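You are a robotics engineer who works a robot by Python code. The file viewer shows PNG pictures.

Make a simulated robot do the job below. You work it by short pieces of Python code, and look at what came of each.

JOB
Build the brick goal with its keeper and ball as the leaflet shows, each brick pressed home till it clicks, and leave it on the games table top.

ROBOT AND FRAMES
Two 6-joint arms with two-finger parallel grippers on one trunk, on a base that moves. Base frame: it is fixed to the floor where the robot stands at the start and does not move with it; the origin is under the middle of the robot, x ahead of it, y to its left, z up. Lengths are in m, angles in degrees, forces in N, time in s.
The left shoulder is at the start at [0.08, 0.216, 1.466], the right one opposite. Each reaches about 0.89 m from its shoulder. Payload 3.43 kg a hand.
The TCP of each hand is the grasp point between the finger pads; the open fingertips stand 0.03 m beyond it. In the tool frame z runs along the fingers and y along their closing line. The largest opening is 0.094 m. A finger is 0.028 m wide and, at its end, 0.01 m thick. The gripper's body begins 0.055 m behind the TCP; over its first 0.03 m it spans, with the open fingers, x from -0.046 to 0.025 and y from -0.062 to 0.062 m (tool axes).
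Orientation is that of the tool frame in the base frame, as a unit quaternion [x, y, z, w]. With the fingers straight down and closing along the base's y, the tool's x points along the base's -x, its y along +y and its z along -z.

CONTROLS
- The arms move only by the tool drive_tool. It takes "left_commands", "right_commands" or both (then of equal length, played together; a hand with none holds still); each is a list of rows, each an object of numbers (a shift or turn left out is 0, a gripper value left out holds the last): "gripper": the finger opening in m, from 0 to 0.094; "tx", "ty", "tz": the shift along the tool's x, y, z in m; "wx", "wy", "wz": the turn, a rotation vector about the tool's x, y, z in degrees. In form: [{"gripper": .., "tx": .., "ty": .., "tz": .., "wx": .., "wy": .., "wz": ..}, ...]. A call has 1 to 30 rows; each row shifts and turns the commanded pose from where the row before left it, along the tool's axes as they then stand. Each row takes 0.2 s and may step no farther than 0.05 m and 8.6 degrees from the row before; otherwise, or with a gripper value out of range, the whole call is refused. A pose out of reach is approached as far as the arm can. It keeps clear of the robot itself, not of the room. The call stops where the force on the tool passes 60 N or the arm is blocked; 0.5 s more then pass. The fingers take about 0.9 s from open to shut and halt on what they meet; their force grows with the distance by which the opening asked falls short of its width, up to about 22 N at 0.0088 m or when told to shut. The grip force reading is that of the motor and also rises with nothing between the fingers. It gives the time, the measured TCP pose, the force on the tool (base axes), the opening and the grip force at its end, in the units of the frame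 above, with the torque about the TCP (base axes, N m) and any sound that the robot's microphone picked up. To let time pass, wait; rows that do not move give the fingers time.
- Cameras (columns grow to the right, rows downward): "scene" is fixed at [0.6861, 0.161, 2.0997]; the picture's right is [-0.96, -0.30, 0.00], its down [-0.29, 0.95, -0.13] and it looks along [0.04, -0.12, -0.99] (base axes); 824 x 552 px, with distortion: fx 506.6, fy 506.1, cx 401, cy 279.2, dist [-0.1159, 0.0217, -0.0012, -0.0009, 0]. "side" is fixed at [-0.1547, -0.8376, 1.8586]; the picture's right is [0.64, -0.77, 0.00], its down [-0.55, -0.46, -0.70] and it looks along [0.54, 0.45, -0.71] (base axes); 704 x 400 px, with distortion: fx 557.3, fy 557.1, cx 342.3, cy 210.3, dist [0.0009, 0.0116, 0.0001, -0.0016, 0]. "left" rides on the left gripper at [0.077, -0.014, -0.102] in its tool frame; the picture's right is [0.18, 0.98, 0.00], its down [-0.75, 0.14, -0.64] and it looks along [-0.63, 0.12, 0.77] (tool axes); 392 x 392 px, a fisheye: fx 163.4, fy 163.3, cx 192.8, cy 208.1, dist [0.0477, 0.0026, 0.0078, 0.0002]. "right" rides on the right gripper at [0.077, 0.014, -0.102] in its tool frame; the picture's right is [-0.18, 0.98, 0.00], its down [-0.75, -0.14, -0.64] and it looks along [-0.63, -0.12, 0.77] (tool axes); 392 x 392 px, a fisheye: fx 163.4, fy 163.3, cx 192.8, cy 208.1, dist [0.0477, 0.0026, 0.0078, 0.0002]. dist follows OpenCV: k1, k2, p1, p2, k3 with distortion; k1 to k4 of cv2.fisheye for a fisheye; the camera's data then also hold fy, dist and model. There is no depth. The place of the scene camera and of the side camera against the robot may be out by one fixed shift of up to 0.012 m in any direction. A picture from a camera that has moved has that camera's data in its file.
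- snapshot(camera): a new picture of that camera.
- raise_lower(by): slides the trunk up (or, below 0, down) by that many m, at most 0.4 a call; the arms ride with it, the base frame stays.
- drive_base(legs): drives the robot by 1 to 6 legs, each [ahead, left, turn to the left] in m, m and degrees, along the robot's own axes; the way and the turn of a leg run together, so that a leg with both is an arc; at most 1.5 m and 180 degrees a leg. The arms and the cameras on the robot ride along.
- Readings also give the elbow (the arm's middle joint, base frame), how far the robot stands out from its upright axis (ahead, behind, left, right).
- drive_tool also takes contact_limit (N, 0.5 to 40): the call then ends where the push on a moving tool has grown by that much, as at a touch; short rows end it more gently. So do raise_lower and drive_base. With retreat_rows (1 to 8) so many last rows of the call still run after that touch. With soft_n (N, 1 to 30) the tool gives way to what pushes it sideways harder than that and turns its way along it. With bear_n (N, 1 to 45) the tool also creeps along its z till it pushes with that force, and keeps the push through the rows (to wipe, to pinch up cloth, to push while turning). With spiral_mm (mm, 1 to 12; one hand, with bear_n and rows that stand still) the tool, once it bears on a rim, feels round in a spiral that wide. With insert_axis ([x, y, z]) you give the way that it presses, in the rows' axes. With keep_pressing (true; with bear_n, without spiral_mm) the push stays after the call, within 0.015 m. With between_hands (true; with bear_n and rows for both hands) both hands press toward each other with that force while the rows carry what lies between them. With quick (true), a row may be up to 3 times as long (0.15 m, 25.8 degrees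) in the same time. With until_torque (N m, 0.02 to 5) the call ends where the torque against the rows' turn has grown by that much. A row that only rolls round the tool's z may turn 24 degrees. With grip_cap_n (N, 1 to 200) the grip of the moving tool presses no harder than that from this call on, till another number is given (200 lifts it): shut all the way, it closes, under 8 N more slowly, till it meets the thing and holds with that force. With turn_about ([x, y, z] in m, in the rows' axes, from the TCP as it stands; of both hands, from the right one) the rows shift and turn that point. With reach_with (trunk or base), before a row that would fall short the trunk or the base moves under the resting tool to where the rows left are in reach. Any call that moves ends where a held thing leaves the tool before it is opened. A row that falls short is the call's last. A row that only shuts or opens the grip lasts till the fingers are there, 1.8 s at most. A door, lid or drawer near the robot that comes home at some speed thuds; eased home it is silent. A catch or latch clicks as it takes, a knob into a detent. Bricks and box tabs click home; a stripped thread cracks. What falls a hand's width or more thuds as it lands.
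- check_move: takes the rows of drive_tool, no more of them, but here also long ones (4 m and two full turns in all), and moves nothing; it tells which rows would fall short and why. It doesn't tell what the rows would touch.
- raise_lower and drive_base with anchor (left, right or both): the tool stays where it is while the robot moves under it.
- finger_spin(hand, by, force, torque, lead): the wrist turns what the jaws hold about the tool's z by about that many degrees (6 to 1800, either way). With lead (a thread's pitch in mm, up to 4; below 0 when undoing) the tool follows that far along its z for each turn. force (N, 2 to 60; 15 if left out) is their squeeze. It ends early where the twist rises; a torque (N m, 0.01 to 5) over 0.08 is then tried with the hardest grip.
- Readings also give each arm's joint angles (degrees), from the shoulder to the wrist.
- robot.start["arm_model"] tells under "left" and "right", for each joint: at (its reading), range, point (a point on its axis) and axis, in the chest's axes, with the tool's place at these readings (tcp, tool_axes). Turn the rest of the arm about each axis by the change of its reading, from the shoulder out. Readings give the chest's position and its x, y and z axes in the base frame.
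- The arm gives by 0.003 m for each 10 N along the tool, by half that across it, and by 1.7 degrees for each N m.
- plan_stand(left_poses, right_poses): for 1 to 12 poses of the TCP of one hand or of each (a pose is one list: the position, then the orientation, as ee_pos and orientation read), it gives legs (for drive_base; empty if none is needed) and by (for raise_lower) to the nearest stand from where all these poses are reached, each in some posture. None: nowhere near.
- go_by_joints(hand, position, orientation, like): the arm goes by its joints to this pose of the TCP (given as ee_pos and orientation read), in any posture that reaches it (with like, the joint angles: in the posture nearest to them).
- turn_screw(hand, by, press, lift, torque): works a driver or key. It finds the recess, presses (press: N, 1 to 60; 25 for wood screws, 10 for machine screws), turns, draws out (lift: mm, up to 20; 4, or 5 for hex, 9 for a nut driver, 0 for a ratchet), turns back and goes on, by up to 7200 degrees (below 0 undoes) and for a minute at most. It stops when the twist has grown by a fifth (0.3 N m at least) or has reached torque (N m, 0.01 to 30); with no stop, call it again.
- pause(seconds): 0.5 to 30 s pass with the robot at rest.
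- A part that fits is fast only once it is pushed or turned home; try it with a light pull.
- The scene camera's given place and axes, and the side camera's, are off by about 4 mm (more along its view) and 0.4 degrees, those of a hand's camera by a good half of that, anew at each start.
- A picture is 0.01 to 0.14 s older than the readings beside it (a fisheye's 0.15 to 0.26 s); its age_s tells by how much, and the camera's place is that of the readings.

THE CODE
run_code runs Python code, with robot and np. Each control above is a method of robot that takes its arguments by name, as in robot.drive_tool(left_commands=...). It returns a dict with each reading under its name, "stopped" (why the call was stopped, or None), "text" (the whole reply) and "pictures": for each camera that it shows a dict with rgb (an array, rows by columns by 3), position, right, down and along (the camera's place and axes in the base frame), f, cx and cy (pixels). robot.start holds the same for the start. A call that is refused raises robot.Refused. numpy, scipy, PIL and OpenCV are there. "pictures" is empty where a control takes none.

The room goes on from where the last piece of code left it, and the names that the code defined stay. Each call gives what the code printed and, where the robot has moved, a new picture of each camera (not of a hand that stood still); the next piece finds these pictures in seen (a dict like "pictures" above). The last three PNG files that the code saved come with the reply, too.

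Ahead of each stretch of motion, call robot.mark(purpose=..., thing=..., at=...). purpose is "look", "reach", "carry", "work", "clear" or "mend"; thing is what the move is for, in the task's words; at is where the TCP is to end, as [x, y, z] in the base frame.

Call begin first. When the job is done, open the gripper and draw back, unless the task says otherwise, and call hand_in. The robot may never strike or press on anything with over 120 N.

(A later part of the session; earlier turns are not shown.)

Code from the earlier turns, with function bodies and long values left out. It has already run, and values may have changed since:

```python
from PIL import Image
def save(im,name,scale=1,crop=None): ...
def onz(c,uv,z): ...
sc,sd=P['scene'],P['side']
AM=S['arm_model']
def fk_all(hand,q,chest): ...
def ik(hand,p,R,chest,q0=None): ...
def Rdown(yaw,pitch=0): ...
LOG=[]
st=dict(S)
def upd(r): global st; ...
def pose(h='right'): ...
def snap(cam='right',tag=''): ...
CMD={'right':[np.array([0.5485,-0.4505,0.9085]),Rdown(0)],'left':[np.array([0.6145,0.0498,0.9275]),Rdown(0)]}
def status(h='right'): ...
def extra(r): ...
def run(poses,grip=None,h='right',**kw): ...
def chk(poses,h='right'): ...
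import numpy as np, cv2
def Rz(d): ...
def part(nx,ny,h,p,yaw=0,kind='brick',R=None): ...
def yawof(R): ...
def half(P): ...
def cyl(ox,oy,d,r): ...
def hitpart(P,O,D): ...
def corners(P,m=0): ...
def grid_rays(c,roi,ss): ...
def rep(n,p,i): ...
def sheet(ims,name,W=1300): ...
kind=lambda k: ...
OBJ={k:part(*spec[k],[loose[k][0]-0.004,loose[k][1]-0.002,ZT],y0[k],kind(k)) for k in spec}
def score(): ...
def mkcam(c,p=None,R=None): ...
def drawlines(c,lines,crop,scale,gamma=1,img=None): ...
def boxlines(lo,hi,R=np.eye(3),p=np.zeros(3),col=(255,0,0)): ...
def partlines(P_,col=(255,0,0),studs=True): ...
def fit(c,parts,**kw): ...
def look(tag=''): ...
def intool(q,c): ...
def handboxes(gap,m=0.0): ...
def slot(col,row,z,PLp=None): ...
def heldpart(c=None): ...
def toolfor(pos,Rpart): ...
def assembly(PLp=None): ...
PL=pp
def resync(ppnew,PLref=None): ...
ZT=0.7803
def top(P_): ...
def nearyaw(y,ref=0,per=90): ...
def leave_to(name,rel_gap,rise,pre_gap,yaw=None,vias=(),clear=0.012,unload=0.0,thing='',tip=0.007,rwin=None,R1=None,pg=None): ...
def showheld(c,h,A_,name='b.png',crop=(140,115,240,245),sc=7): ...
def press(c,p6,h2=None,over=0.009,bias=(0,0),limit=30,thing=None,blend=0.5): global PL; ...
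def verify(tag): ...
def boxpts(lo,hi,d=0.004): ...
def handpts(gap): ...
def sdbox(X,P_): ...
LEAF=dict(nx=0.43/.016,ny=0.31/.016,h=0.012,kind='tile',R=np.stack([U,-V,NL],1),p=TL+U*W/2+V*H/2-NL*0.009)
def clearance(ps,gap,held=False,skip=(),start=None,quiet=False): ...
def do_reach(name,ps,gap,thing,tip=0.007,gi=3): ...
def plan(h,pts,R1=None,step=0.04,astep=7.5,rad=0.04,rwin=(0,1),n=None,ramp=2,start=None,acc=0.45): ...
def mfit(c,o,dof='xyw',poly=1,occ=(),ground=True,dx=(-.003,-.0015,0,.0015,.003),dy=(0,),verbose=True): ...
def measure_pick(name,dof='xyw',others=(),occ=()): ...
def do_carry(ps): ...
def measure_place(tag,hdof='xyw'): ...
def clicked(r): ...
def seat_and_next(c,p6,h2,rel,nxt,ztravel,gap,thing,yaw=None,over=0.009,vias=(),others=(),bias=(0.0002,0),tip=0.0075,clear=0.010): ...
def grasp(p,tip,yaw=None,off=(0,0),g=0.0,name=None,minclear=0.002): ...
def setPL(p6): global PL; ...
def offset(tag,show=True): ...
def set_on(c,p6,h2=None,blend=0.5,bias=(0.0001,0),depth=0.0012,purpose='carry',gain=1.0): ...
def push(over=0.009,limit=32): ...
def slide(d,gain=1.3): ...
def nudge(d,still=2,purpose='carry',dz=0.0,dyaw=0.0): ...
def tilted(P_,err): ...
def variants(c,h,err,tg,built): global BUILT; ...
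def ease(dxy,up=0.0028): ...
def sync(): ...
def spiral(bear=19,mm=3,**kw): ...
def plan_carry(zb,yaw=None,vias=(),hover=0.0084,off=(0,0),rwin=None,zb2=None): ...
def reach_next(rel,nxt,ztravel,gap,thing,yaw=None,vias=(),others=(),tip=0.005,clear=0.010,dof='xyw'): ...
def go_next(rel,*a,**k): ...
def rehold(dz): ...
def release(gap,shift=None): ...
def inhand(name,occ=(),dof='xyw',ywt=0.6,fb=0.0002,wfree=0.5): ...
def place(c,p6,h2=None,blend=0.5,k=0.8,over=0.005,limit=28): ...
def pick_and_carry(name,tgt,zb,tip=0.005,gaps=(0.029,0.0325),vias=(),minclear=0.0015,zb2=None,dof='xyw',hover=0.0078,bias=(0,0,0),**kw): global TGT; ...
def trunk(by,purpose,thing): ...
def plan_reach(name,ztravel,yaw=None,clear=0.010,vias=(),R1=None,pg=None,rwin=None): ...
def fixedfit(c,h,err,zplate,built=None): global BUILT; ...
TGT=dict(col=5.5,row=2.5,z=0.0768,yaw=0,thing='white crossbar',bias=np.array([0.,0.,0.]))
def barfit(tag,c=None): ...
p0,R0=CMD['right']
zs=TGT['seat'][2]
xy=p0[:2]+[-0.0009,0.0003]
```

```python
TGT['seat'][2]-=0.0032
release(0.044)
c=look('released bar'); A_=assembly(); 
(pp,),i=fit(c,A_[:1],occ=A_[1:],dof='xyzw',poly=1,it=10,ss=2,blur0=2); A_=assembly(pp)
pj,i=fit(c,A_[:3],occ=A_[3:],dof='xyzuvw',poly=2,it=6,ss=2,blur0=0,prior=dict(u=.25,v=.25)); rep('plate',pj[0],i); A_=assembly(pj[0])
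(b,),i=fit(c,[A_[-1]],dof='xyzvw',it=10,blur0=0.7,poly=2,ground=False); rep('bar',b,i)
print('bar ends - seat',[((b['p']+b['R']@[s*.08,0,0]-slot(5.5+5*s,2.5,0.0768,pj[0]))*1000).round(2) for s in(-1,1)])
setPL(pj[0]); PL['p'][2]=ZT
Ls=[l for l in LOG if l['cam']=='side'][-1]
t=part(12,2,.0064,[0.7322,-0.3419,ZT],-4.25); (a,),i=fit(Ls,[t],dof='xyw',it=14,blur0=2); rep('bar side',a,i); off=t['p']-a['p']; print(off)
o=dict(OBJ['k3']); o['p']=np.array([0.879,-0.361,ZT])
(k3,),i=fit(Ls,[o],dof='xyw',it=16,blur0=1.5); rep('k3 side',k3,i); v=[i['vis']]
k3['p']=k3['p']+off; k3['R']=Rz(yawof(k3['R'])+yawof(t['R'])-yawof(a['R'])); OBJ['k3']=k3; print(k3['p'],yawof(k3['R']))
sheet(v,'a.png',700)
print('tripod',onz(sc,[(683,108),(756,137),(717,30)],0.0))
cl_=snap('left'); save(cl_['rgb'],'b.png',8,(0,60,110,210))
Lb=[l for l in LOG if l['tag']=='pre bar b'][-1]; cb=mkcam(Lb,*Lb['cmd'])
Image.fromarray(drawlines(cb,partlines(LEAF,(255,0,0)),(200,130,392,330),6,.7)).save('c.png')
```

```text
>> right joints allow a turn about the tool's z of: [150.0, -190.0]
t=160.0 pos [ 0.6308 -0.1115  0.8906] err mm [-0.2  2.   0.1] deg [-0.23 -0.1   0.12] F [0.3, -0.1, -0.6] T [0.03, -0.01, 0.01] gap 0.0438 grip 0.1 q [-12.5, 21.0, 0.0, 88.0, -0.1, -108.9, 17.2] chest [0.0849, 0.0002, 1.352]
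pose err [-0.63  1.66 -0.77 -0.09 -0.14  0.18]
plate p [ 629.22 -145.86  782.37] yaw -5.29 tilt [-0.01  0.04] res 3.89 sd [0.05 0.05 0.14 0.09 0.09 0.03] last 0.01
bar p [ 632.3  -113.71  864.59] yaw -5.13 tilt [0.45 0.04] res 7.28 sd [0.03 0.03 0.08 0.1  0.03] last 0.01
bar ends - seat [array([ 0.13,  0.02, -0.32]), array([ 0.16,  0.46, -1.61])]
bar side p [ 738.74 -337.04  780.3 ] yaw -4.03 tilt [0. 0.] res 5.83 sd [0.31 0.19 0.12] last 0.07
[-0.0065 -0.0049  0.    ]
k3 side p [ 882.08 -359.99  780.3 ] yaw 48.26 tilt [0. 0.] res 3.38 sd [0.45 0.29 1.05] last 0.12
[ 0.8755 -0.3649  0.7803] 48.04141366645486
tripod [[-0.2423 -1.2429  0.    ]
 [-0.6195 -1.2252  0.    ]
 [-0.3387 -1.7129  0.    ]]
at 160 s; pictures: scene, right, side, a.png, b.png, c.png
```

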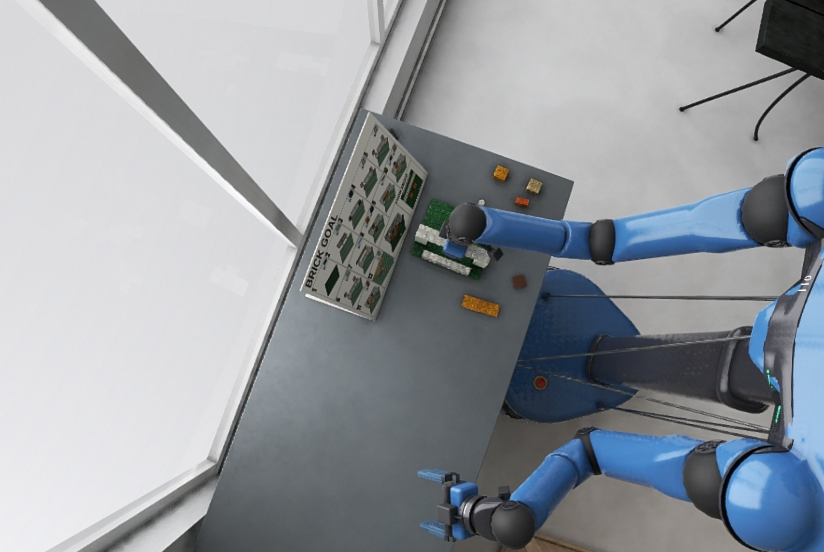

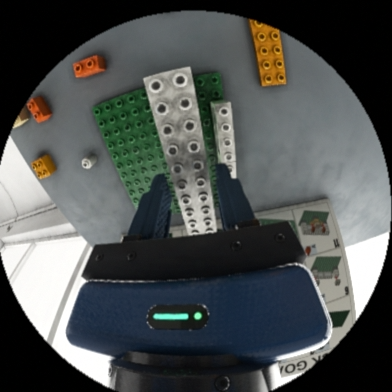

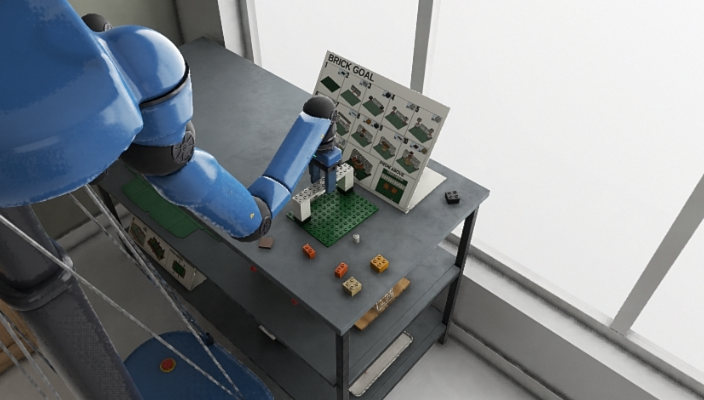

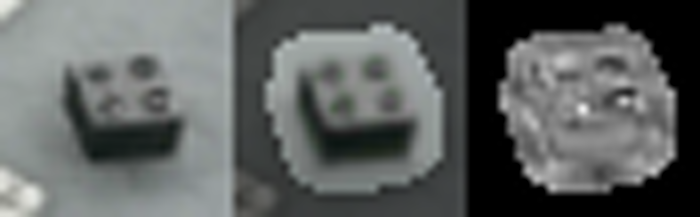

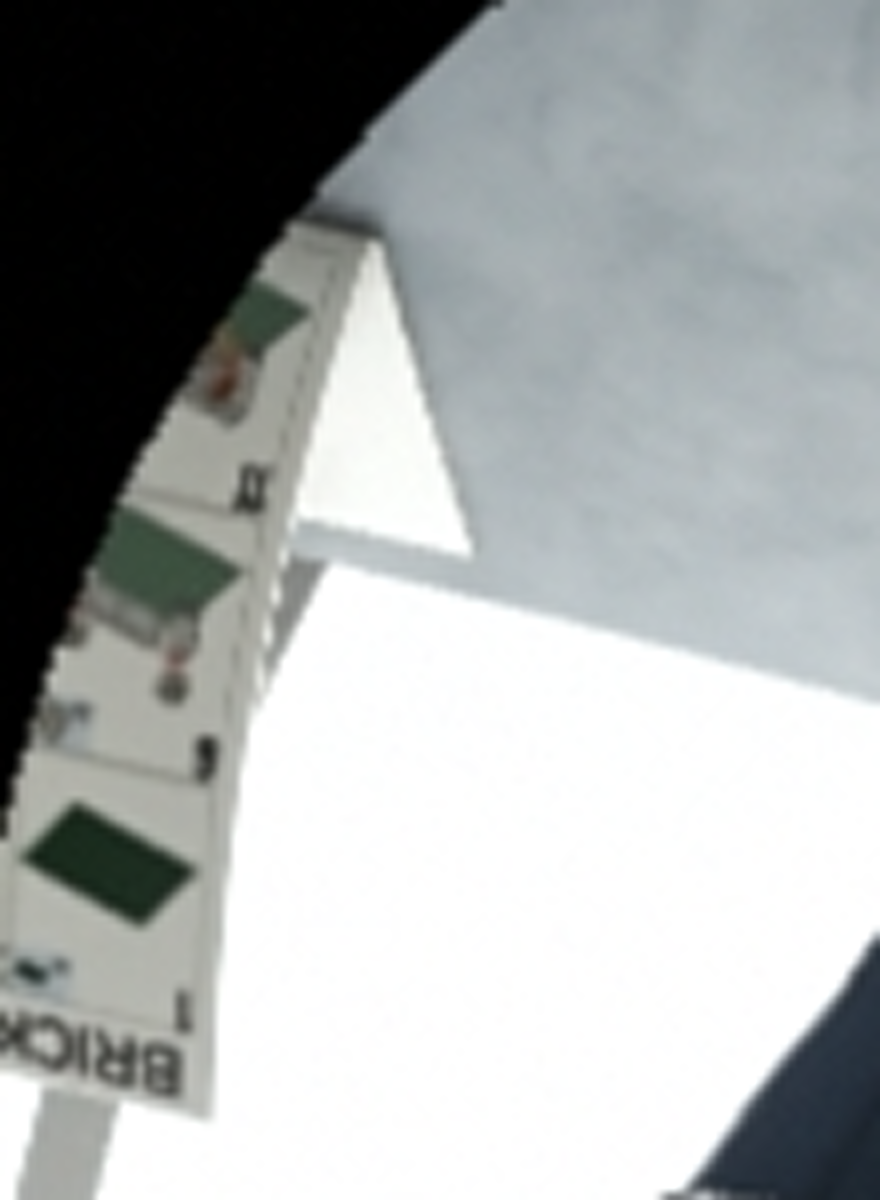

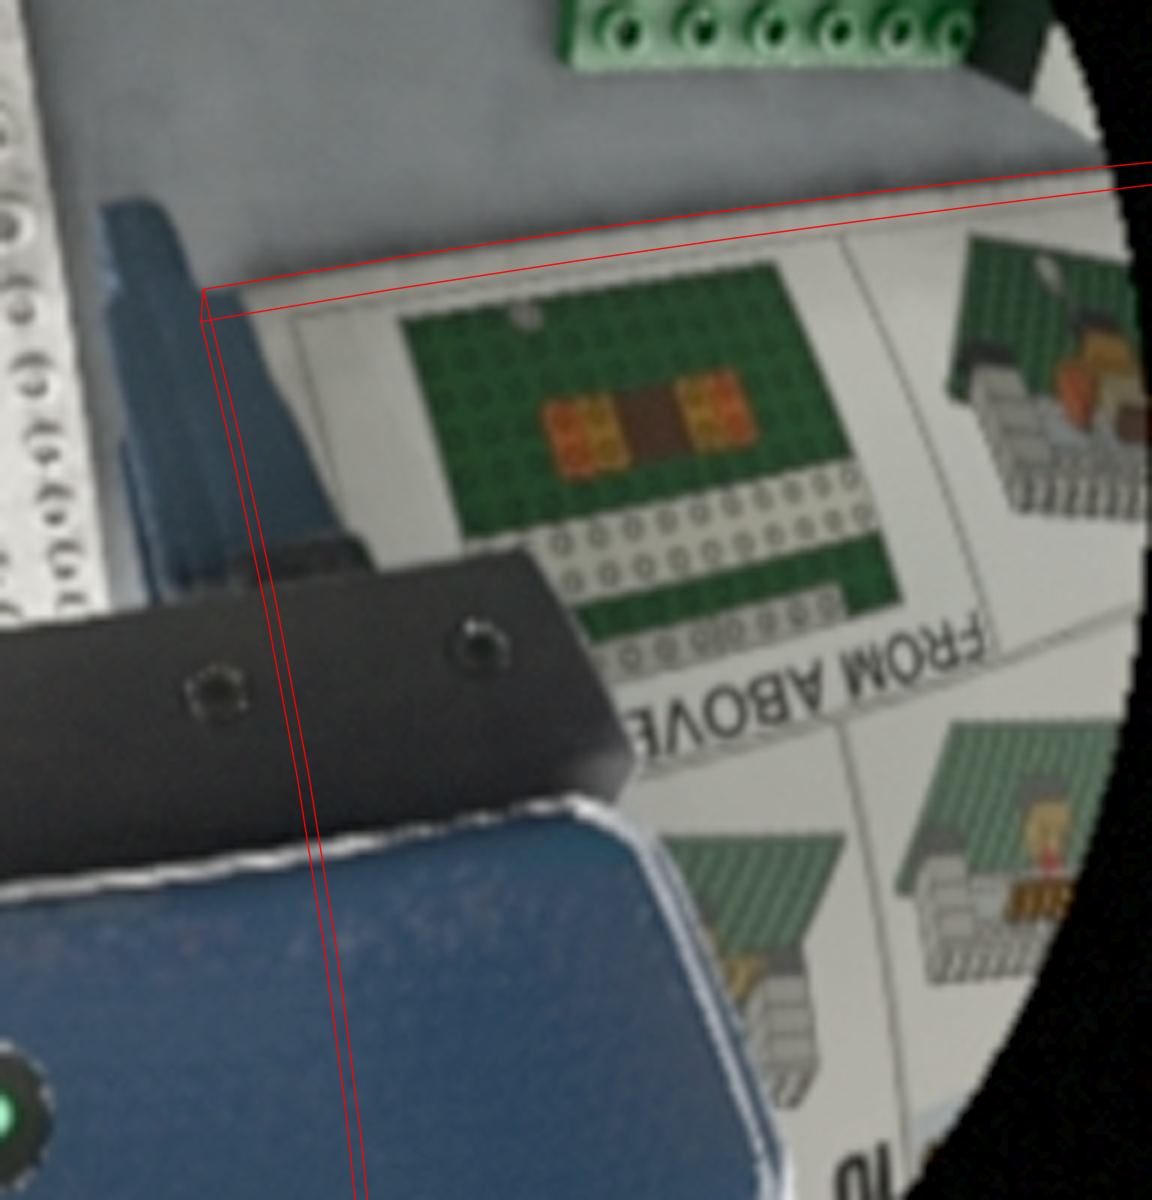

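```python
OBJ['standfoot']=part(0.18/.016,0.425/.016,0.004,[0.848,-0.097,ZT],-2.4,'tile')
k3=OBJ['k3']; yk=yawof(k3['R'])
def k3pose(t,back=0.0,p=None,y=None):
    p=k3['p'] if p is None else p; y=yk if y is None else y
    R=Rdown(y,t); f=Rz(y)@[1,0,0]; s=np.sin(np.radians(t))
    tip=p+f*0.0045+[0,0,0.0062+0.014*s]
    return tip-R[:,2]*(0.03+back),R
for t in (25,30,35):
    g=k3pose(t); pre=k3pose(t,0.04)
    print('tilt',t,g[0]); clearance([g],0.046,start=pre); clearance([pre],0.046,start=(pre[0]+[0,0,0.12],pre[1]))
    for dy in (0.15,0.2,0.25):
        print('  ',dy,[(zs,)+(lambda q,e:(round(float(e),1),q[[3,4,5,6]].round().tolist()))(*ik('right',*g,np.array([0.0855,-dy,zs]))) for zs in(1.2,1.24,1.27)])
```

```text
tilt 25 [ 0.8701 -0.3709  0.8196]
clear mm: [('k3', 7.0), ('leaflet', 15.8), ('standfoot', 24.2), ('plate', 164.1), ('org', 194.7), ('b_w4', 209.6)]
clear mm: [('k3', 22.1), ('leaflet', 23.8), ('standfoot', 60.0), ('plate', 175.6), ('org', 202.0), ('b_w4', 221.4)]
   0.15 [(1.2, 0.0, [26.0, 21.0, -73.0, -58.0]), (1.24, 5.9, [12.0, 23.0, -62.0, -62.0]), (1.27, 14.3, [12.0, 23.0, -58.0, -63.0])]
   0.2 [(1.2, 0.0, [30.0, 20.0, -74.0, -53.0]), (1.24, 3.4, [12.0, 21.0, -61.0, -58.0]), (1.27, 11.9, [12.0, 22.0, -57.0, -58.0])]
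   0.25 [(1.2, 0.0, [30.0, 18.0, -72.0, -48.0]), (1.24, 3.8, [12.0, 20.0, -59.0, -53.0]), (1.27, 12.3, [12.0, 21.0, -55.0, -54.0])]
tilt 30 [ 0.8685 -0.3727  0.8195]
clear mm: [('k3', 7.0), ('leaflet', 19.4), ('standfoot', 25.9), ('plate', 164.1), ('org', 190.8), ('b_w4', 212.2)]
clear mm: [('k3', 22.0), ('leaflet', 33.3), ('standfoot', 62.1), ('plate', 175.6), ('org', 195.2), ('ball', 225.4)]
   0.15 [(1.2, 0.0, [34.0, 25.0, -74.0, -59.0]), (1.24, 0.6, [12.0, 28.0, -61.0, -66.0]), (1.27, 9.4, [12.0, 29.0, -57.0, -67.0])]
   0.2 [(1.2, 0.0, [38.0, 24.0, -74.0, -54.0]), (1.24, 0.0, [24.0, 26.0, -64.0, -59.0]), (1.27, 6.2, [12.0, 28.0, -55.0, -63.0])]
   0.25 [(1.2, 0.0, [38.0, 22.0, -72.0, -50.0]), (1.24, 0.0, [25.0, 24.0, -63.0, -54.0]), (1.27, 5.8, [12.0, 26.0, -54.0, -58.0])]
tilt 35 [ 0.867  -0.3743  0.8191]
clear mm: [('k3', 7.0), ('leaflet', 23.9), ('standfoot', 27.6), ('plate', 164.0), ('org', 187.6), ('ball', 209.9)]
clear mm: [('k3', 21.8), ('leaflet', 42.6), ('standfoot', 63.6), ('plate', 175.5), ('org', 189.5), ('ball', 221.2)]
   0.15 [(1.2, 0.0, [39.0, 30.0, -74.0, -61.0]), (1.24, 0.0, [26.0, 32.0, -65.0, -66.0]), (1.27, 5.7, [12.0, 35.0, -56.0, -72.0])]
   0.2 [(1.2, 0.0, [43.0, 28.0, -73.0, -56.0]), (1.24, 0.0, [32.0, 30.0, -65.0, -60.0]), (1.27, 1.7, [12.0, 34.0, -54.0, -68.0])]
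   0.25 [(1.2, 0.0, [44.0, 27.0, -71.0, -51.0]), (1.24, 0.0, [33.0, 28.0, -63.0, -56.0]), (1.27, 0.4, [12.0, 33.0, -52.0, -64.0])]
at 160 s; pictures: none, as the robot has not moved
```

```python
p0,R0=CMD['right']
ps=plan('right',[p0+[0,0,0.028]],Rdown(yawof(R0@np.diag([-1,1,-1]))),step=0.02)
chk(ps)
robot.mark(purpose='clear',thing='white crossbar',at=ps[-1][0].tolist()); run(ps)
robot.mark(purpose='reach',thing="black 2x2 brick for the keeper's legs",at=k3pose(30)[0].tolist())
r=upd(robot.drive_base(legs=[[0,-0.2,0]])); extra(r); print(st['robot x, y, heading'],st['chest position'],st['chest axes'])
for h in CMD: CMD[h][0]=CMD[h][0]+[0,-0.2,0]
status(); status('left')
c=look('after shift'); A_=assembly()
(pp,),i=fit(c,A_[:1],occ=A_[1:],dof='xyzw',poly=1,it=16,ss=2,blur0=4); rep('plate',pp,i); print(PL['p'],yawof(PL['R'])); sheet([i['vis']],'a.png',1200)
for k in ['org','tan','ball']:
    (q,),j=fit(c,[OBJ[k]],dof='xyw' if k!='ball' else 'xy',it=14,blur0=3.5,poly=1); rep('  '+k,q,j); print('     was',OBJ[k]['p'])
```

```text
3 rows: every row is in reach
  >> right joints allow a turn about the tool's z of: [150.0, -190.0]
t=161.0 pos [ 0.6325 -0.113   0.9176] err mm [ 1.5  0.5 -0.9] deg [-0.23  0.01  0.12] F [-1.5, -0.9, 0.2] T [0.02, 0.0, -0.01] gap 0.0438 grip 0.1 q [-12.5, 22.3, 0.0, 91.1, -0.1, -113.3, 17.2] chest [0.0848, 0.0004, 1.3509]
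STOPPED stopped in leg 1: the robot was blocked (the scanner: something stands in the base's way); the commanded pose is now the measured one
  >> stops so far: 1 | stopped in leg 1: the robot was blocked (the scanner: something stands in the base's way); the commanded pose is now the measured one
[0.0827, -0.0654, -0.1] [0.0859, -0.0654, 1.3522] [[1.0, -0.0011, -0.0002], [0.0011, 1.0, 0.0], [0.0002, 0.0, 1.0]]
t=165.1 pos [ 0.6321 -0.1784  0.9175] err mm [  1.1 135.1  -1. ] deg [-0.23 -0.1   0.12] F [0.0, 0.3, 0.1] T [0.01, 0.01, -0.02] gap 0.0438 grip 0.0 q [-12.5, 22.3, 0.0, 91.0, -0.1, -113.3, 17.2] chest [0.0859, -0.0654, 1.3522]
t=165.1 pos [0.53   0.3739 1.0485] err mm [  0.  133.9  -1.5] deg [ 0.27  0.26 -0.04] F [-0.3, -0.8, -0.3] T [0.03, 0.0, 0.0] gap 0.0943 grip 0.0 q [36.3, 5.5, 0.0, 133.9, 10.0, -102.3, -11.0] chest [0.0859, -0.0654, 1.3522]
pose err [  1.12 134.26  -0.87  -0.18  -0.12   0.17]
plate p [ 629.9  -142.98  781.7 ] yaw -3.89 tilt [0. 0.] res 13.8 sd [0.37 0.44 0.89 0.17] last 0.29
[ 0.6292 -0.1458  0.7803] -5.285193703385222
  org p [ 565.72 -350.89  780.3 ] yaw -9.52 tilt [0. 0.] res 3.65 sd [0.33 0.35 1.15] last 0.08
     was [ 0.5634 -0.3544  0.7803]
  tan p [ 469.28 -342.68  780.3 ] yaw -8.15 tilt [0. 0.] res 5.94 sd [0.28 0.27 1.06] last 0.16
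     was [ 0.4677 -0.3459  0.7803]
  ball p [ 594.73 -263.15  780.3 ] yaw 0.0 tilt [0. 0.] res 2.96 sd [0.51 0.53] last 0.06
     was [ 0.5918 -0.259   0.7803]
at 165 s; pictures: scene, right, left, side, a.png
```

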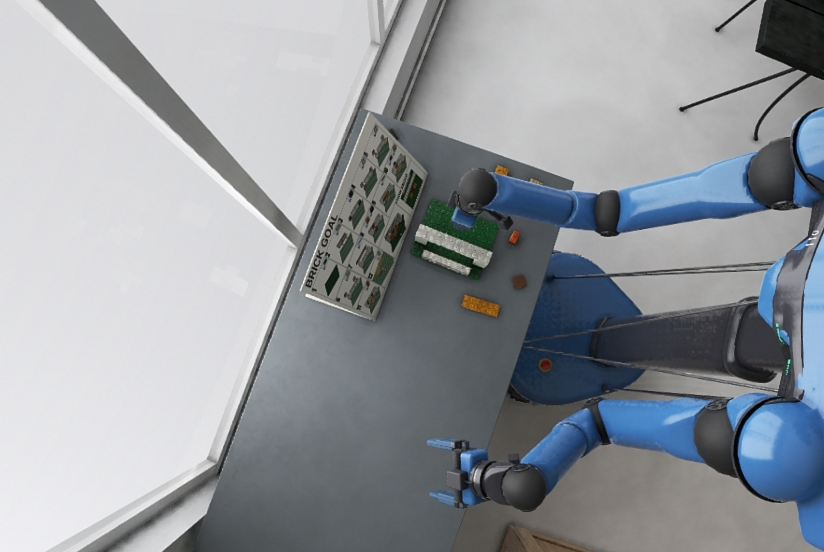

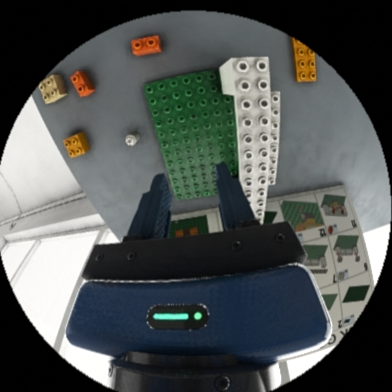

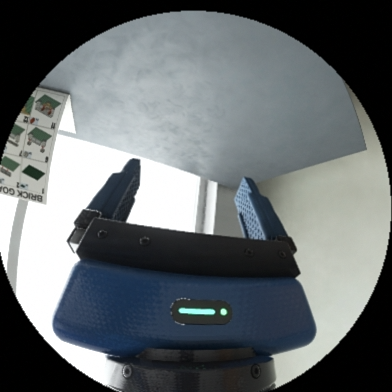

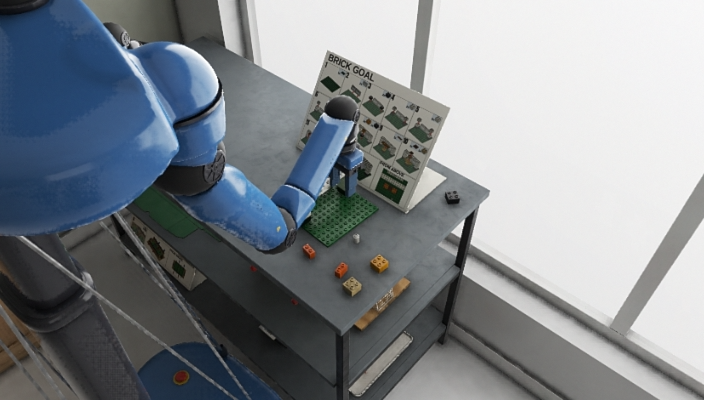

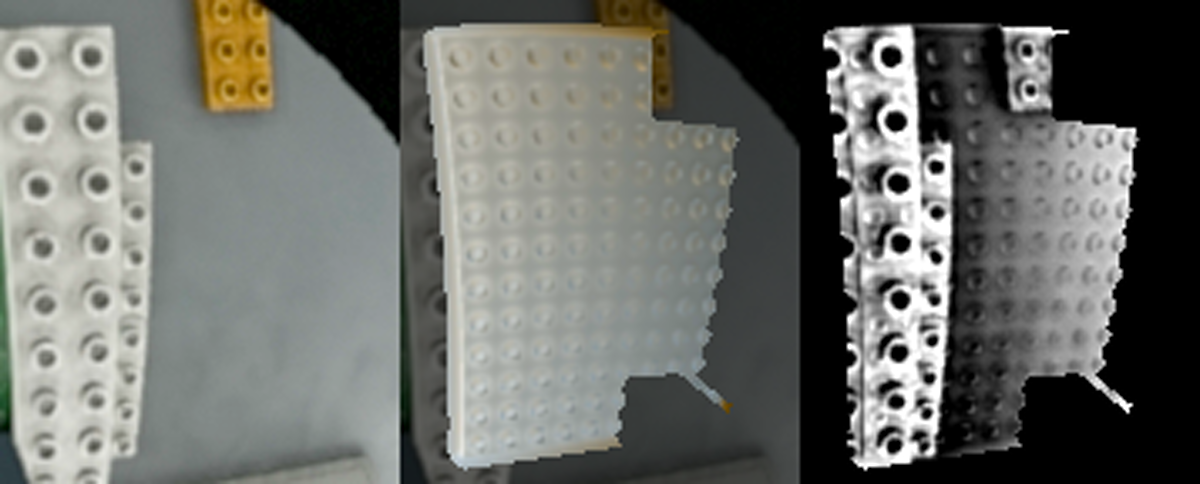

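```python
sync(); CMD['left'][0]=np.array(st['left_ee_pos'])
c=look('after shift b'); A_=assembly()
(pp,),i=fit(c,A_[:1],occ=A_[1:],dof='xyzw',poly=1,it=14,ss=2,blur0=3); (pp,),i=fit(c,[pp],occ=assembly(pp)[1:],dof='xyzw',poly=2,it=5,ss=2,blur0=0); rep('plate',pp,i); print(PL['p'],yawof(PL['R']))
for k,p_,y_ in [('org',(0.5634,-0.3544),-7.2),('tan',(0.4677,-0.3459),-6.3),('ball',(0.5918,-0.259),0),('g2',(0.4882,-0.2948),5.9)]:
    (q,),j=fit(c,[OBJ[k]],dof='xyw' if k!='ball' else 'xy',it=14,blur0=3,poly=1); rep('  '+k,q,j); print('     was',OBJ[k]['p'])
for t in (30,35,40):
    g=k3pose(t); print(t,[(zs,)+(lambda q,e:(round(float(e),1),q[[1,3,4,5,6]].round().tolist()))(*ik('right',*g,np.array([0.0855,-0.0654,zs]))) for zs in(1.13,1.15,1.17,1.19)])
for zs in (1.15,1.35):
    P_=fk_all('left',st['left_joint angles'],np.array([0.0855,-0.0654,zs])); print(P_[0],P_[2][3],P_[2][5])
```

```text
pose err [-0. -0.  0. -0.  0. -0.]
plate p [ 630.12 -146.7   780.82] yaw -5.04 tilt [0. 0.] res 3.26 sd [0.06 0.05 0.18 0.04] last 0.01
[ 0.6292 -0.1458  0.7803] -5.285193703385222
  org p [ 562.99 -354.86  780.3 ] yaw -6.99 tilt [0. 0.] res 2.85 sd [0.11 0.15 0.48] last 0.03
     was [ 0.5634 -0.3544  0.7803]
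  tan p [ 467.   -347.01  780.3 ] yaw -5.38 tilt [0. 0.] res 3.16 sd [0.1  0.14 0.33] last 0.02
     was [ 0.4677 -0.3459  0.7803]
  ball p [ 591.29 -258.87  780.3 ] yaw 0.0 tilt [0. 0.] res 2.54 sd [0.15 0.21] last 0.01
     was [ 0.5918 -0.259   0.7803]
  g2 p [ 487.47 -295.66  780.3 ] yaw 6.19 tilt [0. 0.] res 2.62 sd [0.11 0.12 0.43] last 0.01
     was [ 0.4882 -0.2948  0.7803]
30 [(1.13, 0.0, [62.0, 36.0, 27.0, -84.0, -63.0]), (1.15, 0.0, [62.0, 32.0, 27.0, -80.0, -64.0]), (1.17, 0.0, [63.0, 26.0, 27.0, -76.0, -66.0]), (1.19, 0.3, [68.0, 12.0, 29.0, -68.0, -71.0])]
35 [(1.13, 0.0, [59.0, 40.0, 31.0, -83.0, -64.0]), (1.15, 0.0, [59.0, 36.0, 32.0, -80.0, -66.0]), (1.17, 0.0, [59.0, 32.0, 32.0, -77.0, -68.0]), (1.19, 0.0, [61.0, 25.0, 33.0, -72.0, -71.0])]
40 [(1.13, 0.0, [56.0, 43.0, 36.0, -82.0, -65.0]), (1.15, 0.0, [56.0, 39.0, 37.0, -79.0, -67.0]), (1.17, 0.0, [57.0, 35.0, 37.0, -76.0, -70.0]), (1.19, 0.0, [58.0, 29.0, 38.0, -72.0, -73.0])]
[0.5305 0.3756 0.8486] [0.223  0.1928 0.793 ] [0.4121 0.3317 1.0101]
[0.5305 0.3756 1.0486] [0.223  0.1928 0.993 ] [0.4121 0.3317 1.2101]
at 165 s; pictures: none, as the robot has not moved
```

```python
from PIL import Image
cs=snap('scene','ctx'); cd=snap('side','ctx'); cr=snap('right','ctx')
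Image.fromarray(cs['rgb']).resize((1648,1104),Image.LANCZOS).save('a.png')
Image.fromarray(cd['rgb']).resize((1408,800),Image.LANCZOS).save('b.png')
Image.fromarray(cr['rgb']).resize((784,784),Image.LANCZOS).save('c.png')
print(CMD, yk, k3['p'], k3 is OBJ['k3'])
print({k:(v['p'].round(4),round(yawof(v['R']),1)) for k,v in OBJ.items()}); print(LEAF)
print(st['text'])
```

```text
{'right': [array([ 0.6323, -0.1793,  0.9178]), array([[-0.9965,  0.0831,  0.0021],
       [ 0.0831,  0.9965, -0.0031],
       [-0.0023, -0.0029, -1.    ]])], 'left': [array([0.53  , 0.3739, 1.0485]), array([[-0.7405, -0.342 ,  0.5785],
       [-0.2695,  0.9397,  0.2106],
       [-0.6157,  0.    , -0.788 ]])]} 48.04141366645486 [ 0.8755 -0.3649  0.7803] True
{'org': (array([ 0.5634, -0.3544,  0.7803]), np.float64(-7.2)), 'tan': (array([ 0.4677, -0.3459,  0.7803]), np.float64(-6.3)), 'g1': (array([ 0.4828, -0.1934,  0.7803]), np.float64(79.0)), 'g2': (array([ 0.4882, -0.2948,  0.7803]), np.float64(5.9)), 'tile': (array([ 0.4362, -0.0897,  0.7803]), np.float64(32.6)), 'ball': (array([ 0.5918, -0.259 ,  0.7803]), np.float64(0.0)), 'arms': (array([0.5162, 0.0056, 0.7803]), np.float64(-0.9)), 'k3': (array([ 0.8755, -0.3649,  0.7803]), np.float64(48.0)), 'standfoot': (array([ 0.848 , -0.097 ,  0.7803]), np.float64(-2.4))}
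{'nx': 26.875, 'ny': 19.375, 'h': 0.012, 'kind': 'tile', 'R': array([[-0.0427,  0.4916, -0.8698],
       [-0.9991, -0.0146,  0.0408],
       [ 0.0074,  0.8707,  0.4918]]), 'p': array([ 0.8435, -0.0903,  0.9127])}
taken
at 165 s; pictures: a.png, b.png, c.png
```

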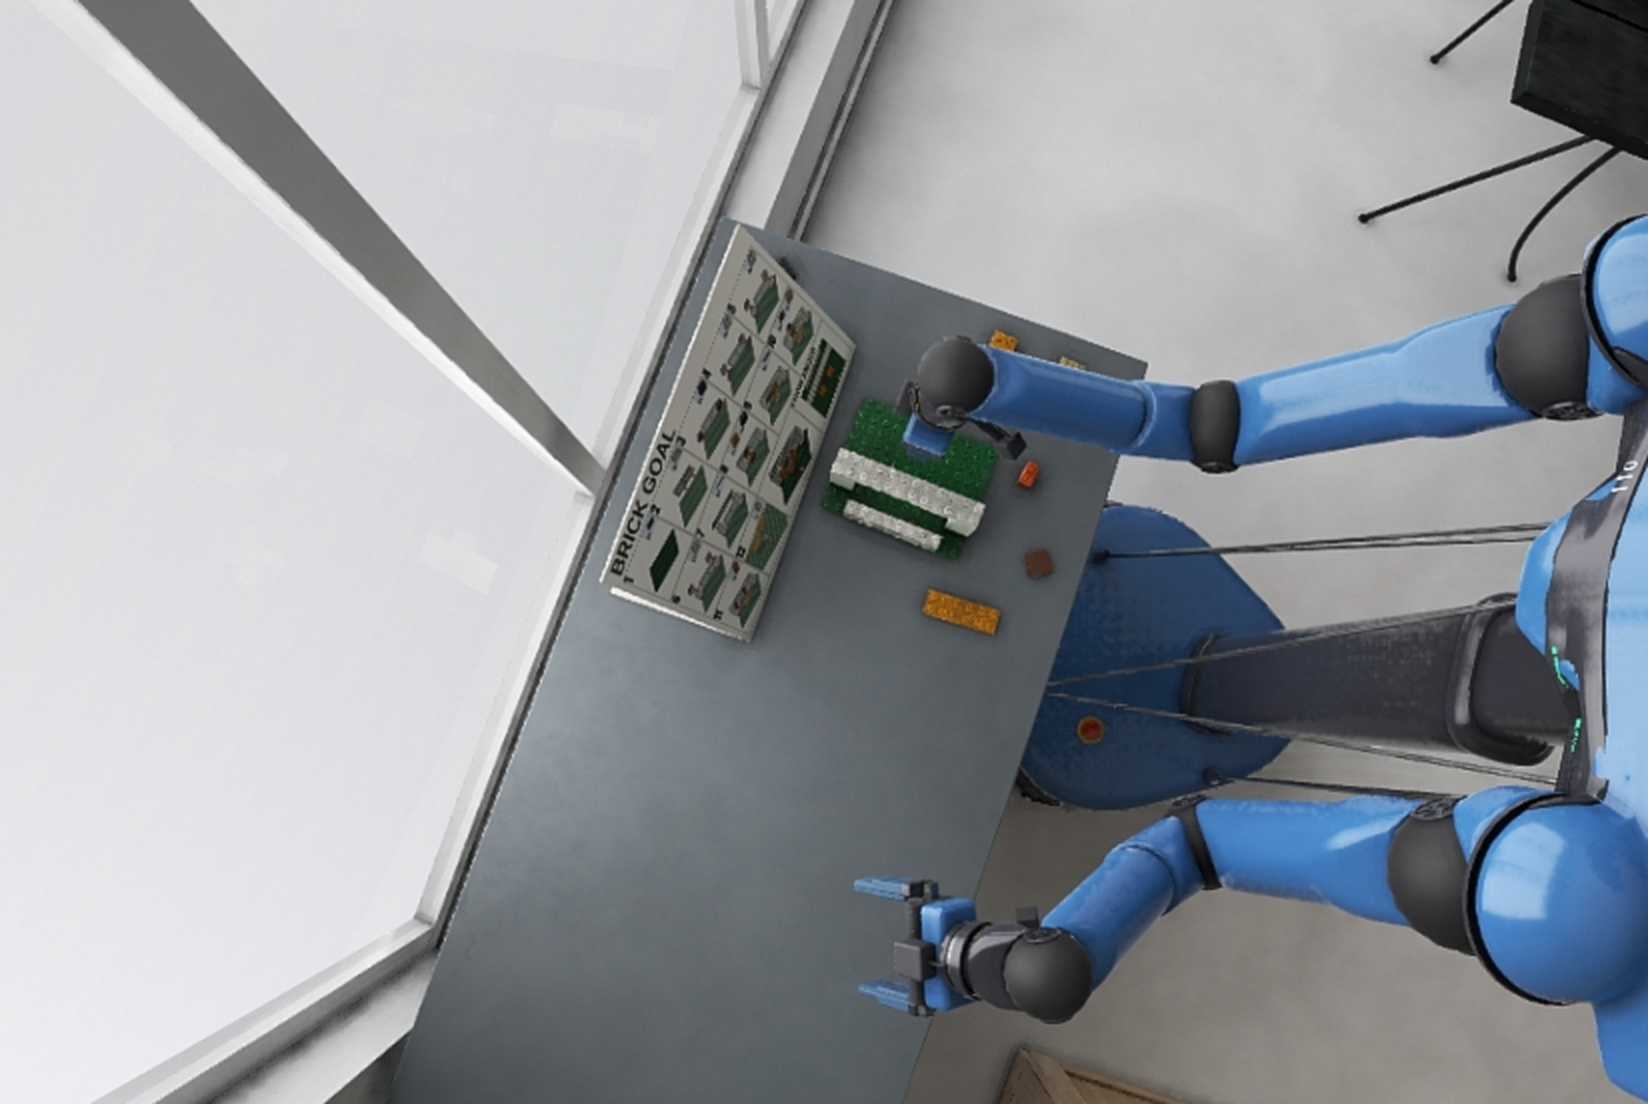

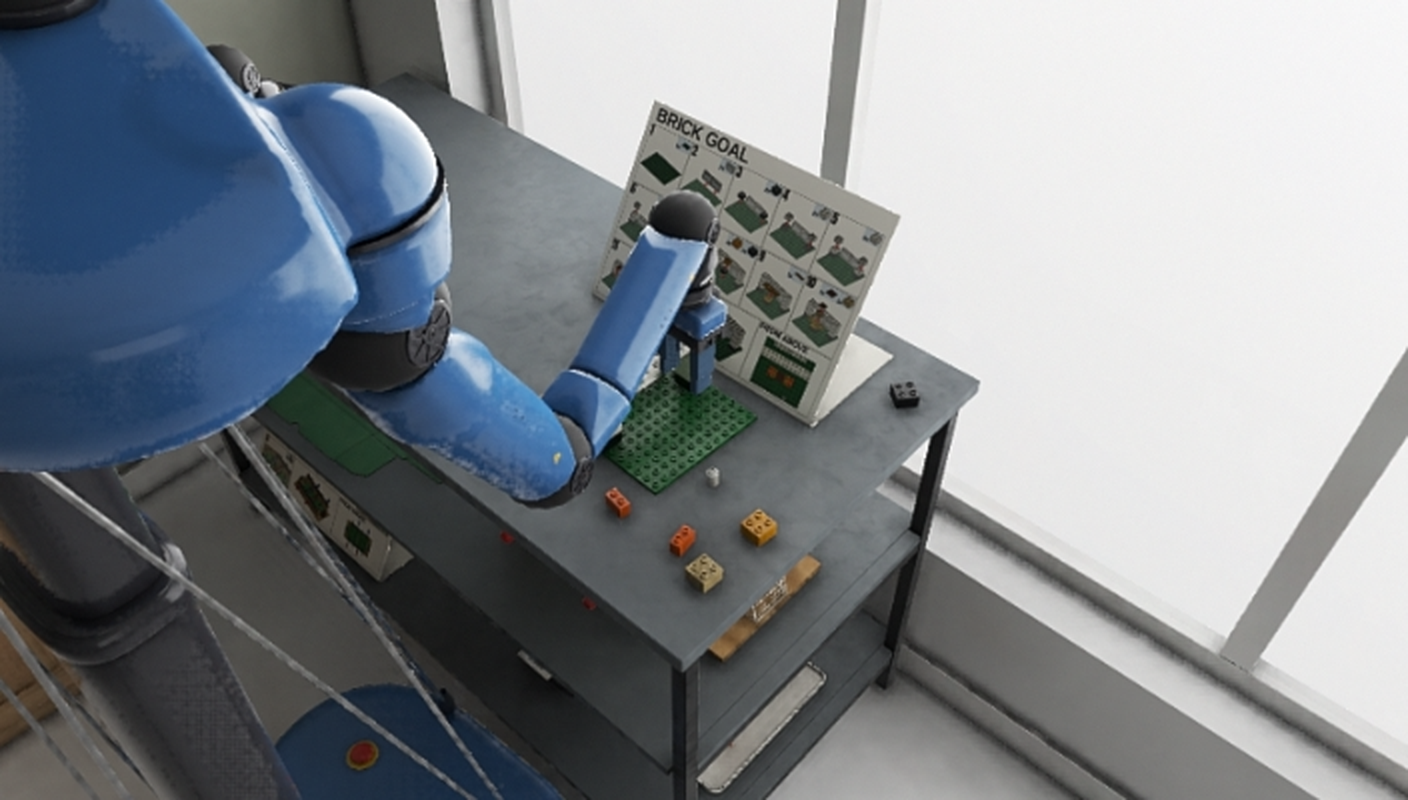

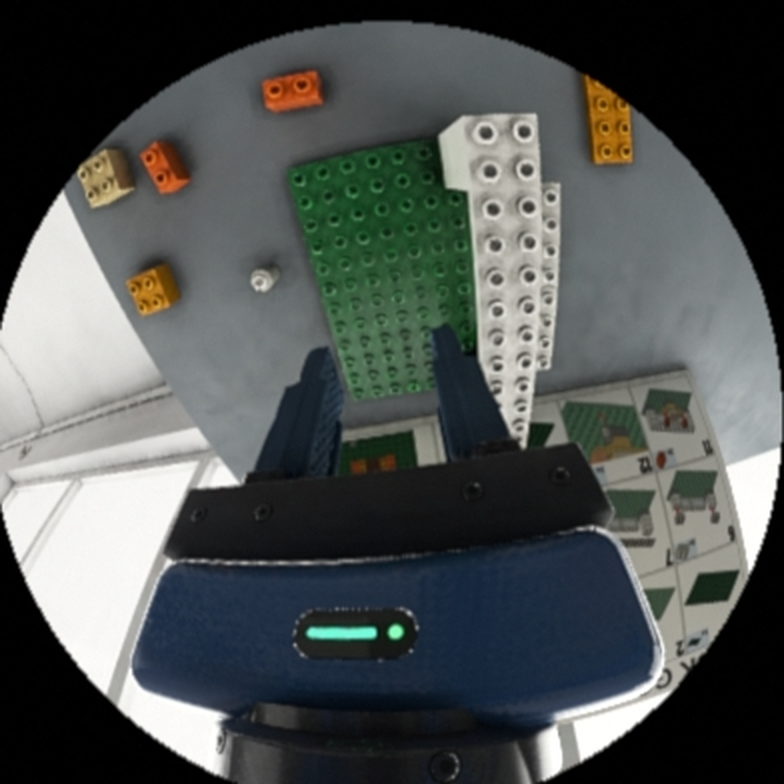

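```python
ch=np.array(st['chest position']); q0=np.array(st['right_joint angles']); print(ch,q0,AM['right']['range'])
for t,zc in [(30,1.15),(30,1.16),(30,1.17),(33,1.17),(35,1.17),(35,1.19)]:
    D=ch[2]-zc; c2=np.r_[ch[:2],zc]
    pg,Rg=k3pose(t); pp_,_=k3pose(t,0.04)
    q,e=ik('right',pp_,Rg,c2,q0); q2,e2=ik('right',pg,Rg,c2,q)
    print(t,zc,'pre',pp_.round(4),q.round(0),round(e,2),'grasp',pg.round(4),q2.round(0),round(e2,2))
t=30; zc=1.155; D=ch[2]-zc
pp_,Rg=k3pose(t,0.04); ph=pp_+[0,0,D]
p0=CMD['right'][0]
pts=[p0+[0.005,-0.05,0.012],np.array([0.71,-0.37,0.985]),ph]
ps=plan('right',pts,Rg,rad=0.06,step=0.04,acc=0.38,rwin=(0.12,0.9)); ps=ps+[ps[-1]]
print(len(ps)); clearance(ps,0.044); chk(ps)
dn=[(ph-[0,0,z],Rg) for z in np.linspace(0,D,12)]
clearance(dn,0.06,start=(ph,Rg))
q=q0
for p,R in ps[::2]:
    q,e=ik('right',p,R,ch,q); pts_=fk_all('right',q,ch)[2]; print(p.round(3),q.round(0),round(e,2),'elbow',pts_[3].round(3),'wrist',pts_[5].round(3))
c2=np.r_[ch[:2],zc]; pts_=fk_all('right',q,c2)[2]; print([x.round(3) for x in pts_])
```

```text
[ 0.0859 -0.0654  1.3522] [ -12.5   22.3    0.    91.    -0.1 -113.3   17.2] [[-107.0, 107.0], [-66.0, 124.0], [0.0, 0.0], [2.0, 147.0], [-164.0, 164.0], [-115.0, 115.0], [-172.0, 172.0]]
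30 1.15 pre [ 0.8551 -0.3875  0.8541] [ 16.  59.   0.  44.  27. -89. -61.] 0.0 grasp [ 0.8685 -0.3727  0.8195] [ 15.  62.   0.  32.  27. -80. -64.] 0.0
30 1.16 pre [ 0.8551 -0.3875  0.8541] [ 16.  59.   0.  43.  27. -88. -62.] 0.0 grasp [ 0.8685 -0.3727  0.8195] [ 15.  62.   0.  30.  27. -79. -65.] 0.0
30 1.17 pre [ 0.8551 -0.3875  0.8541] [ 16.  58.   0.  42.  27. -87. -63.] 0.0 grasp [ 0.8685 -0.3727  0.8195] [ 15.  63.   0.  27.  27. -76. -66.] 0.0
33 1.17 pre [ 0.8531 -0.3899  0.8528] [ 17.  57.   0.  44.  30. -86. -64.] 0.0 grasp [ 0.8676 -0.3737  0.8193] [ 16.  60.   0.  30.  30. -77. -67.] 0.0
35 1.17 pre [ 0.8517 -0.3914  0.8519] [ 18.  56.   0.  45.  32. -86. -64.] 0.0 grasp [ 0.867  -0.3743  0.8191] [ 16.  59.   0.  32.  32. -77. -68.] 0.0
35 1.19 pre [ 0.8517 -0.3914  0.8519] [ 18.  55.   0.  42.  32. -83. -66.] 0.0 grasp [ 0.867  -0.3743  0.8191] [ 16.  61.   0.  25.  33. -72. -71.] 0.0
14
clear mm: [('b_bar', 22.6), ('b_w4', 51.6), ('leaflet', 51.6), ('b_w1', 61.6), ('b_w5', 62.3), ('b_w3', 70.8)]
14 rows: every row is in reach
clear mm: [('k3', 25.1), ('leaflet', 33.3), ('standfoot', 59.4), ('plate', 168.7), ('org', 195.2), ('ball', 225.4)]
[ 0.633 -0.192  0.921] [ -11.   22.    0.   92.   -0. -114.   16.] 0.0 elbow [ 0.333 -0.249  1.031] wrist [ 0.633 -0.191  1.126]
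[ 0.649 -0.249  0.938] [  -3.   23.    0.   94.    1. -114.    3.] 0.0 elbow [ 0.338 -0.271  1.032] wrist [ 0.638 -0.253  1.143]
[ 0.678 -0.308  0.961] [   5.   25.    0.   94.    7. -110.  -16.] 0.0 elbow [ 0.351 -0.299  1.039] wrist [ 0.645 -0.327  1.162]
[ 0.717 -0.359  0.986] [  13.   31.    0.   88.   14. -106.  -33.] 0.0 elbow [ 0.377 -0.33   1.06 ] wrist [ 0.666 -0.396  1.181]
[ 0.776 -0.378  1.015] [  16.   41.    0.   74.   22. -100.  -48.] 0.0 elbow [ 0.42  -0.354  1.102] wrist [ 0.712 -0.437  1.201]
[ 0.832 -0.385  1.041] [ 17.  52.   0.  55.  27. -93. -60.] 0.0 elbow [ 0.462 -0.37   1.161] wrist [ 0.763 -0.461  1.218]
[ 0.855 -0.388  1.051] [ 16.  59.   0.  44.  27. -89. -62.] 0.0 elbow [ 0.481 -0.374  1.197] wrist [ 0.787 -0.464  1.229]
[array([ 0.166, -0.281,  1.257]), array([ 0.166, -0.281,  1.155]), array([ 0.255, -0.307,  1.099]), array([ 0.481, -0.374,  0.999]), array([ 0.584, -0.404,  0.985]), array([ 0.787, -0.464,  1.032]), array([ 0.81 , -0.438,  0.971])]
at 165 s; pictures: scene, side
```

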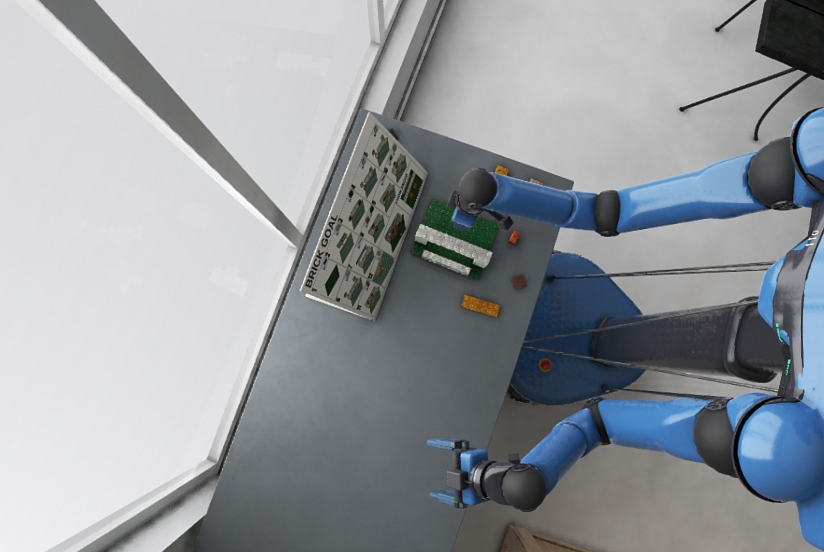

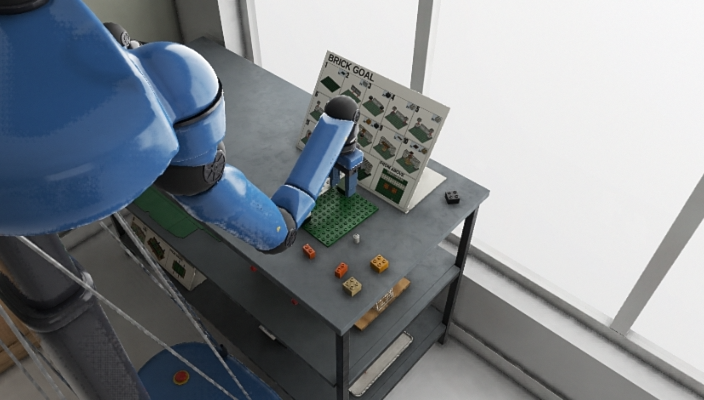

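```python
print({k:st[k] for k in st if k.startswith('left') and k not in('pictures',)}); print(st.get('trunk travel'),st.get('stands out'))
ql=np.array(st['left_joint angles']); print([x.round(3) for x in fk_all('left',ql,c2)[2]])
print([k for k in st])
```

```text
{'left_ee_pos': [0.53, 0.3739, 1.0485], 'left_orientation': [-0.163, 0.932, 0.059, 0.319], 'left_contact_force': [-0.3, -0.8, -0.3], 'left_torque': [0.03, 0.0, 0.0], 'left_finger_gap': 0.0943, 'left_gripper_force': 0.0, 'left_joint angles': [36.3, 5.5, 0.0, 133.9, 10.0, -102.3, -11.0], 'left_elbow': [0.2241, 0.1926, 0.9949], "left joints allow a turn about the tool's z of": [160.0, -180.0], 'left_mean force': [0.12, -0.1, -0.08]}
None [0.594, 0.378, 0.505, 0.371]
[array([0.166, 0.15 , 1.257]), array([0.166, 0.15 , 1.155]), array([0.174, 0.157, 1.047]), array([0.223, 0.193, 0.798]), array([0.299, 0.249, 0.851]), array([0.412, 0.332, 1.015]), array([0.453, 0.347, 0.96 ])]
['stopped', 'text', 'time', 'left_ee_pos', 'left_orientation', 'left_contact_force', 'left_torque', 'left_finger_gap', 'left_gripper_force', 'left_joint angles', 'left_elbow', 'right_ee_pos', 'right_orientation', 'right_contact_force', 'right_torque', 'right_finger_gap', 'right_gripper_force', 'right_joint angles', 'right_elbow', 'trunk travel left (down, up)', 'robot x, y, heading', 'stands out', 'chest position', 'chest axes', 'pictures', 'arm_model', 'taken', "left joints allow a turn about the tool's z of", "right joints allow a turn about the tool's z of", 'stopped in row 10 (right hand)', 'left_mean force', 'right_mean force', 'heard', 'the right tool went since the first touch', 'stopped in row 2 (right hand)', 'stops so far', 'stopped in leg 1']
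at 165 s; pictures: none, as the robot has not moved
```

```python
TT=30
pg,Rg=k3pose(TT)
ps=plan('right',pts,Rg,rad=0.06,step=0.04,acc=0.38,rwin=(0.12,0.9))
robot.mark(purpose='reach',thing='black 2x2 brick (keeper\'s legs)',at=pg.tolist())
r=run(ps,{4:0.05})
assert not r['stopped'] and np.linalg.norm(pose()[0]-ph)<0.006
ch=np.array(st['chest position']); print('chest',ch)
robot.mark(purpose='reach',thing='black 2x2 brick (keeper\'s legs)',at=pg.tolist())
r=upd(robot.raise_lower(by=-float(D))); extra(r)
for h in CMD: CMD[h][0]=CMD[h][0]+[0,0,-D]
status()
c=look('pre k3')
Image.fromarray(c['rgb']).resize((784,784),Image.LANCZOS).save('c.png')
```

```text
>> right joints allow a turn about the tool's z of: [230.0, -110.0] | stops so far: 1
t=168.1 pos [ 0.853  -0.3866  1.0497] err mm [-2.1  0.9 -1.6] deg [0.19 0.24 0.18] F [0.0, -0.1, -0.6] T [0.03, 0.01, 0.02] gap 0.0501 grip 0.0 q [16.4, 58.8, 0.0, 43.8, 27.0, -88.9, -61.8] chest [0.0861, -0.0654, 1.3521]
chest [ 0.0861 -0.0654  1.3521]
  >> stops so far: 1
t=171.1 pos [ 0.8541 -0.3881  0.8545] err mm [-1.  -0.6  0.4] deg [0.16 0.11 0.04] F [0.4, -0.4, 0.9] T [0.0, 0.0, -0.01] gap 0.0501 grip 0.0 q [16.4, 58.7, 0.0, 44.0, 26.9, -89.0, -61.7] chest [0.0851, -0.0657, 1.1546]
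pose err [-0.93 -0.67  0.66  0.15  0.04  0.09]
at 171 s; pictures: scene, right, left, side, c.png
```

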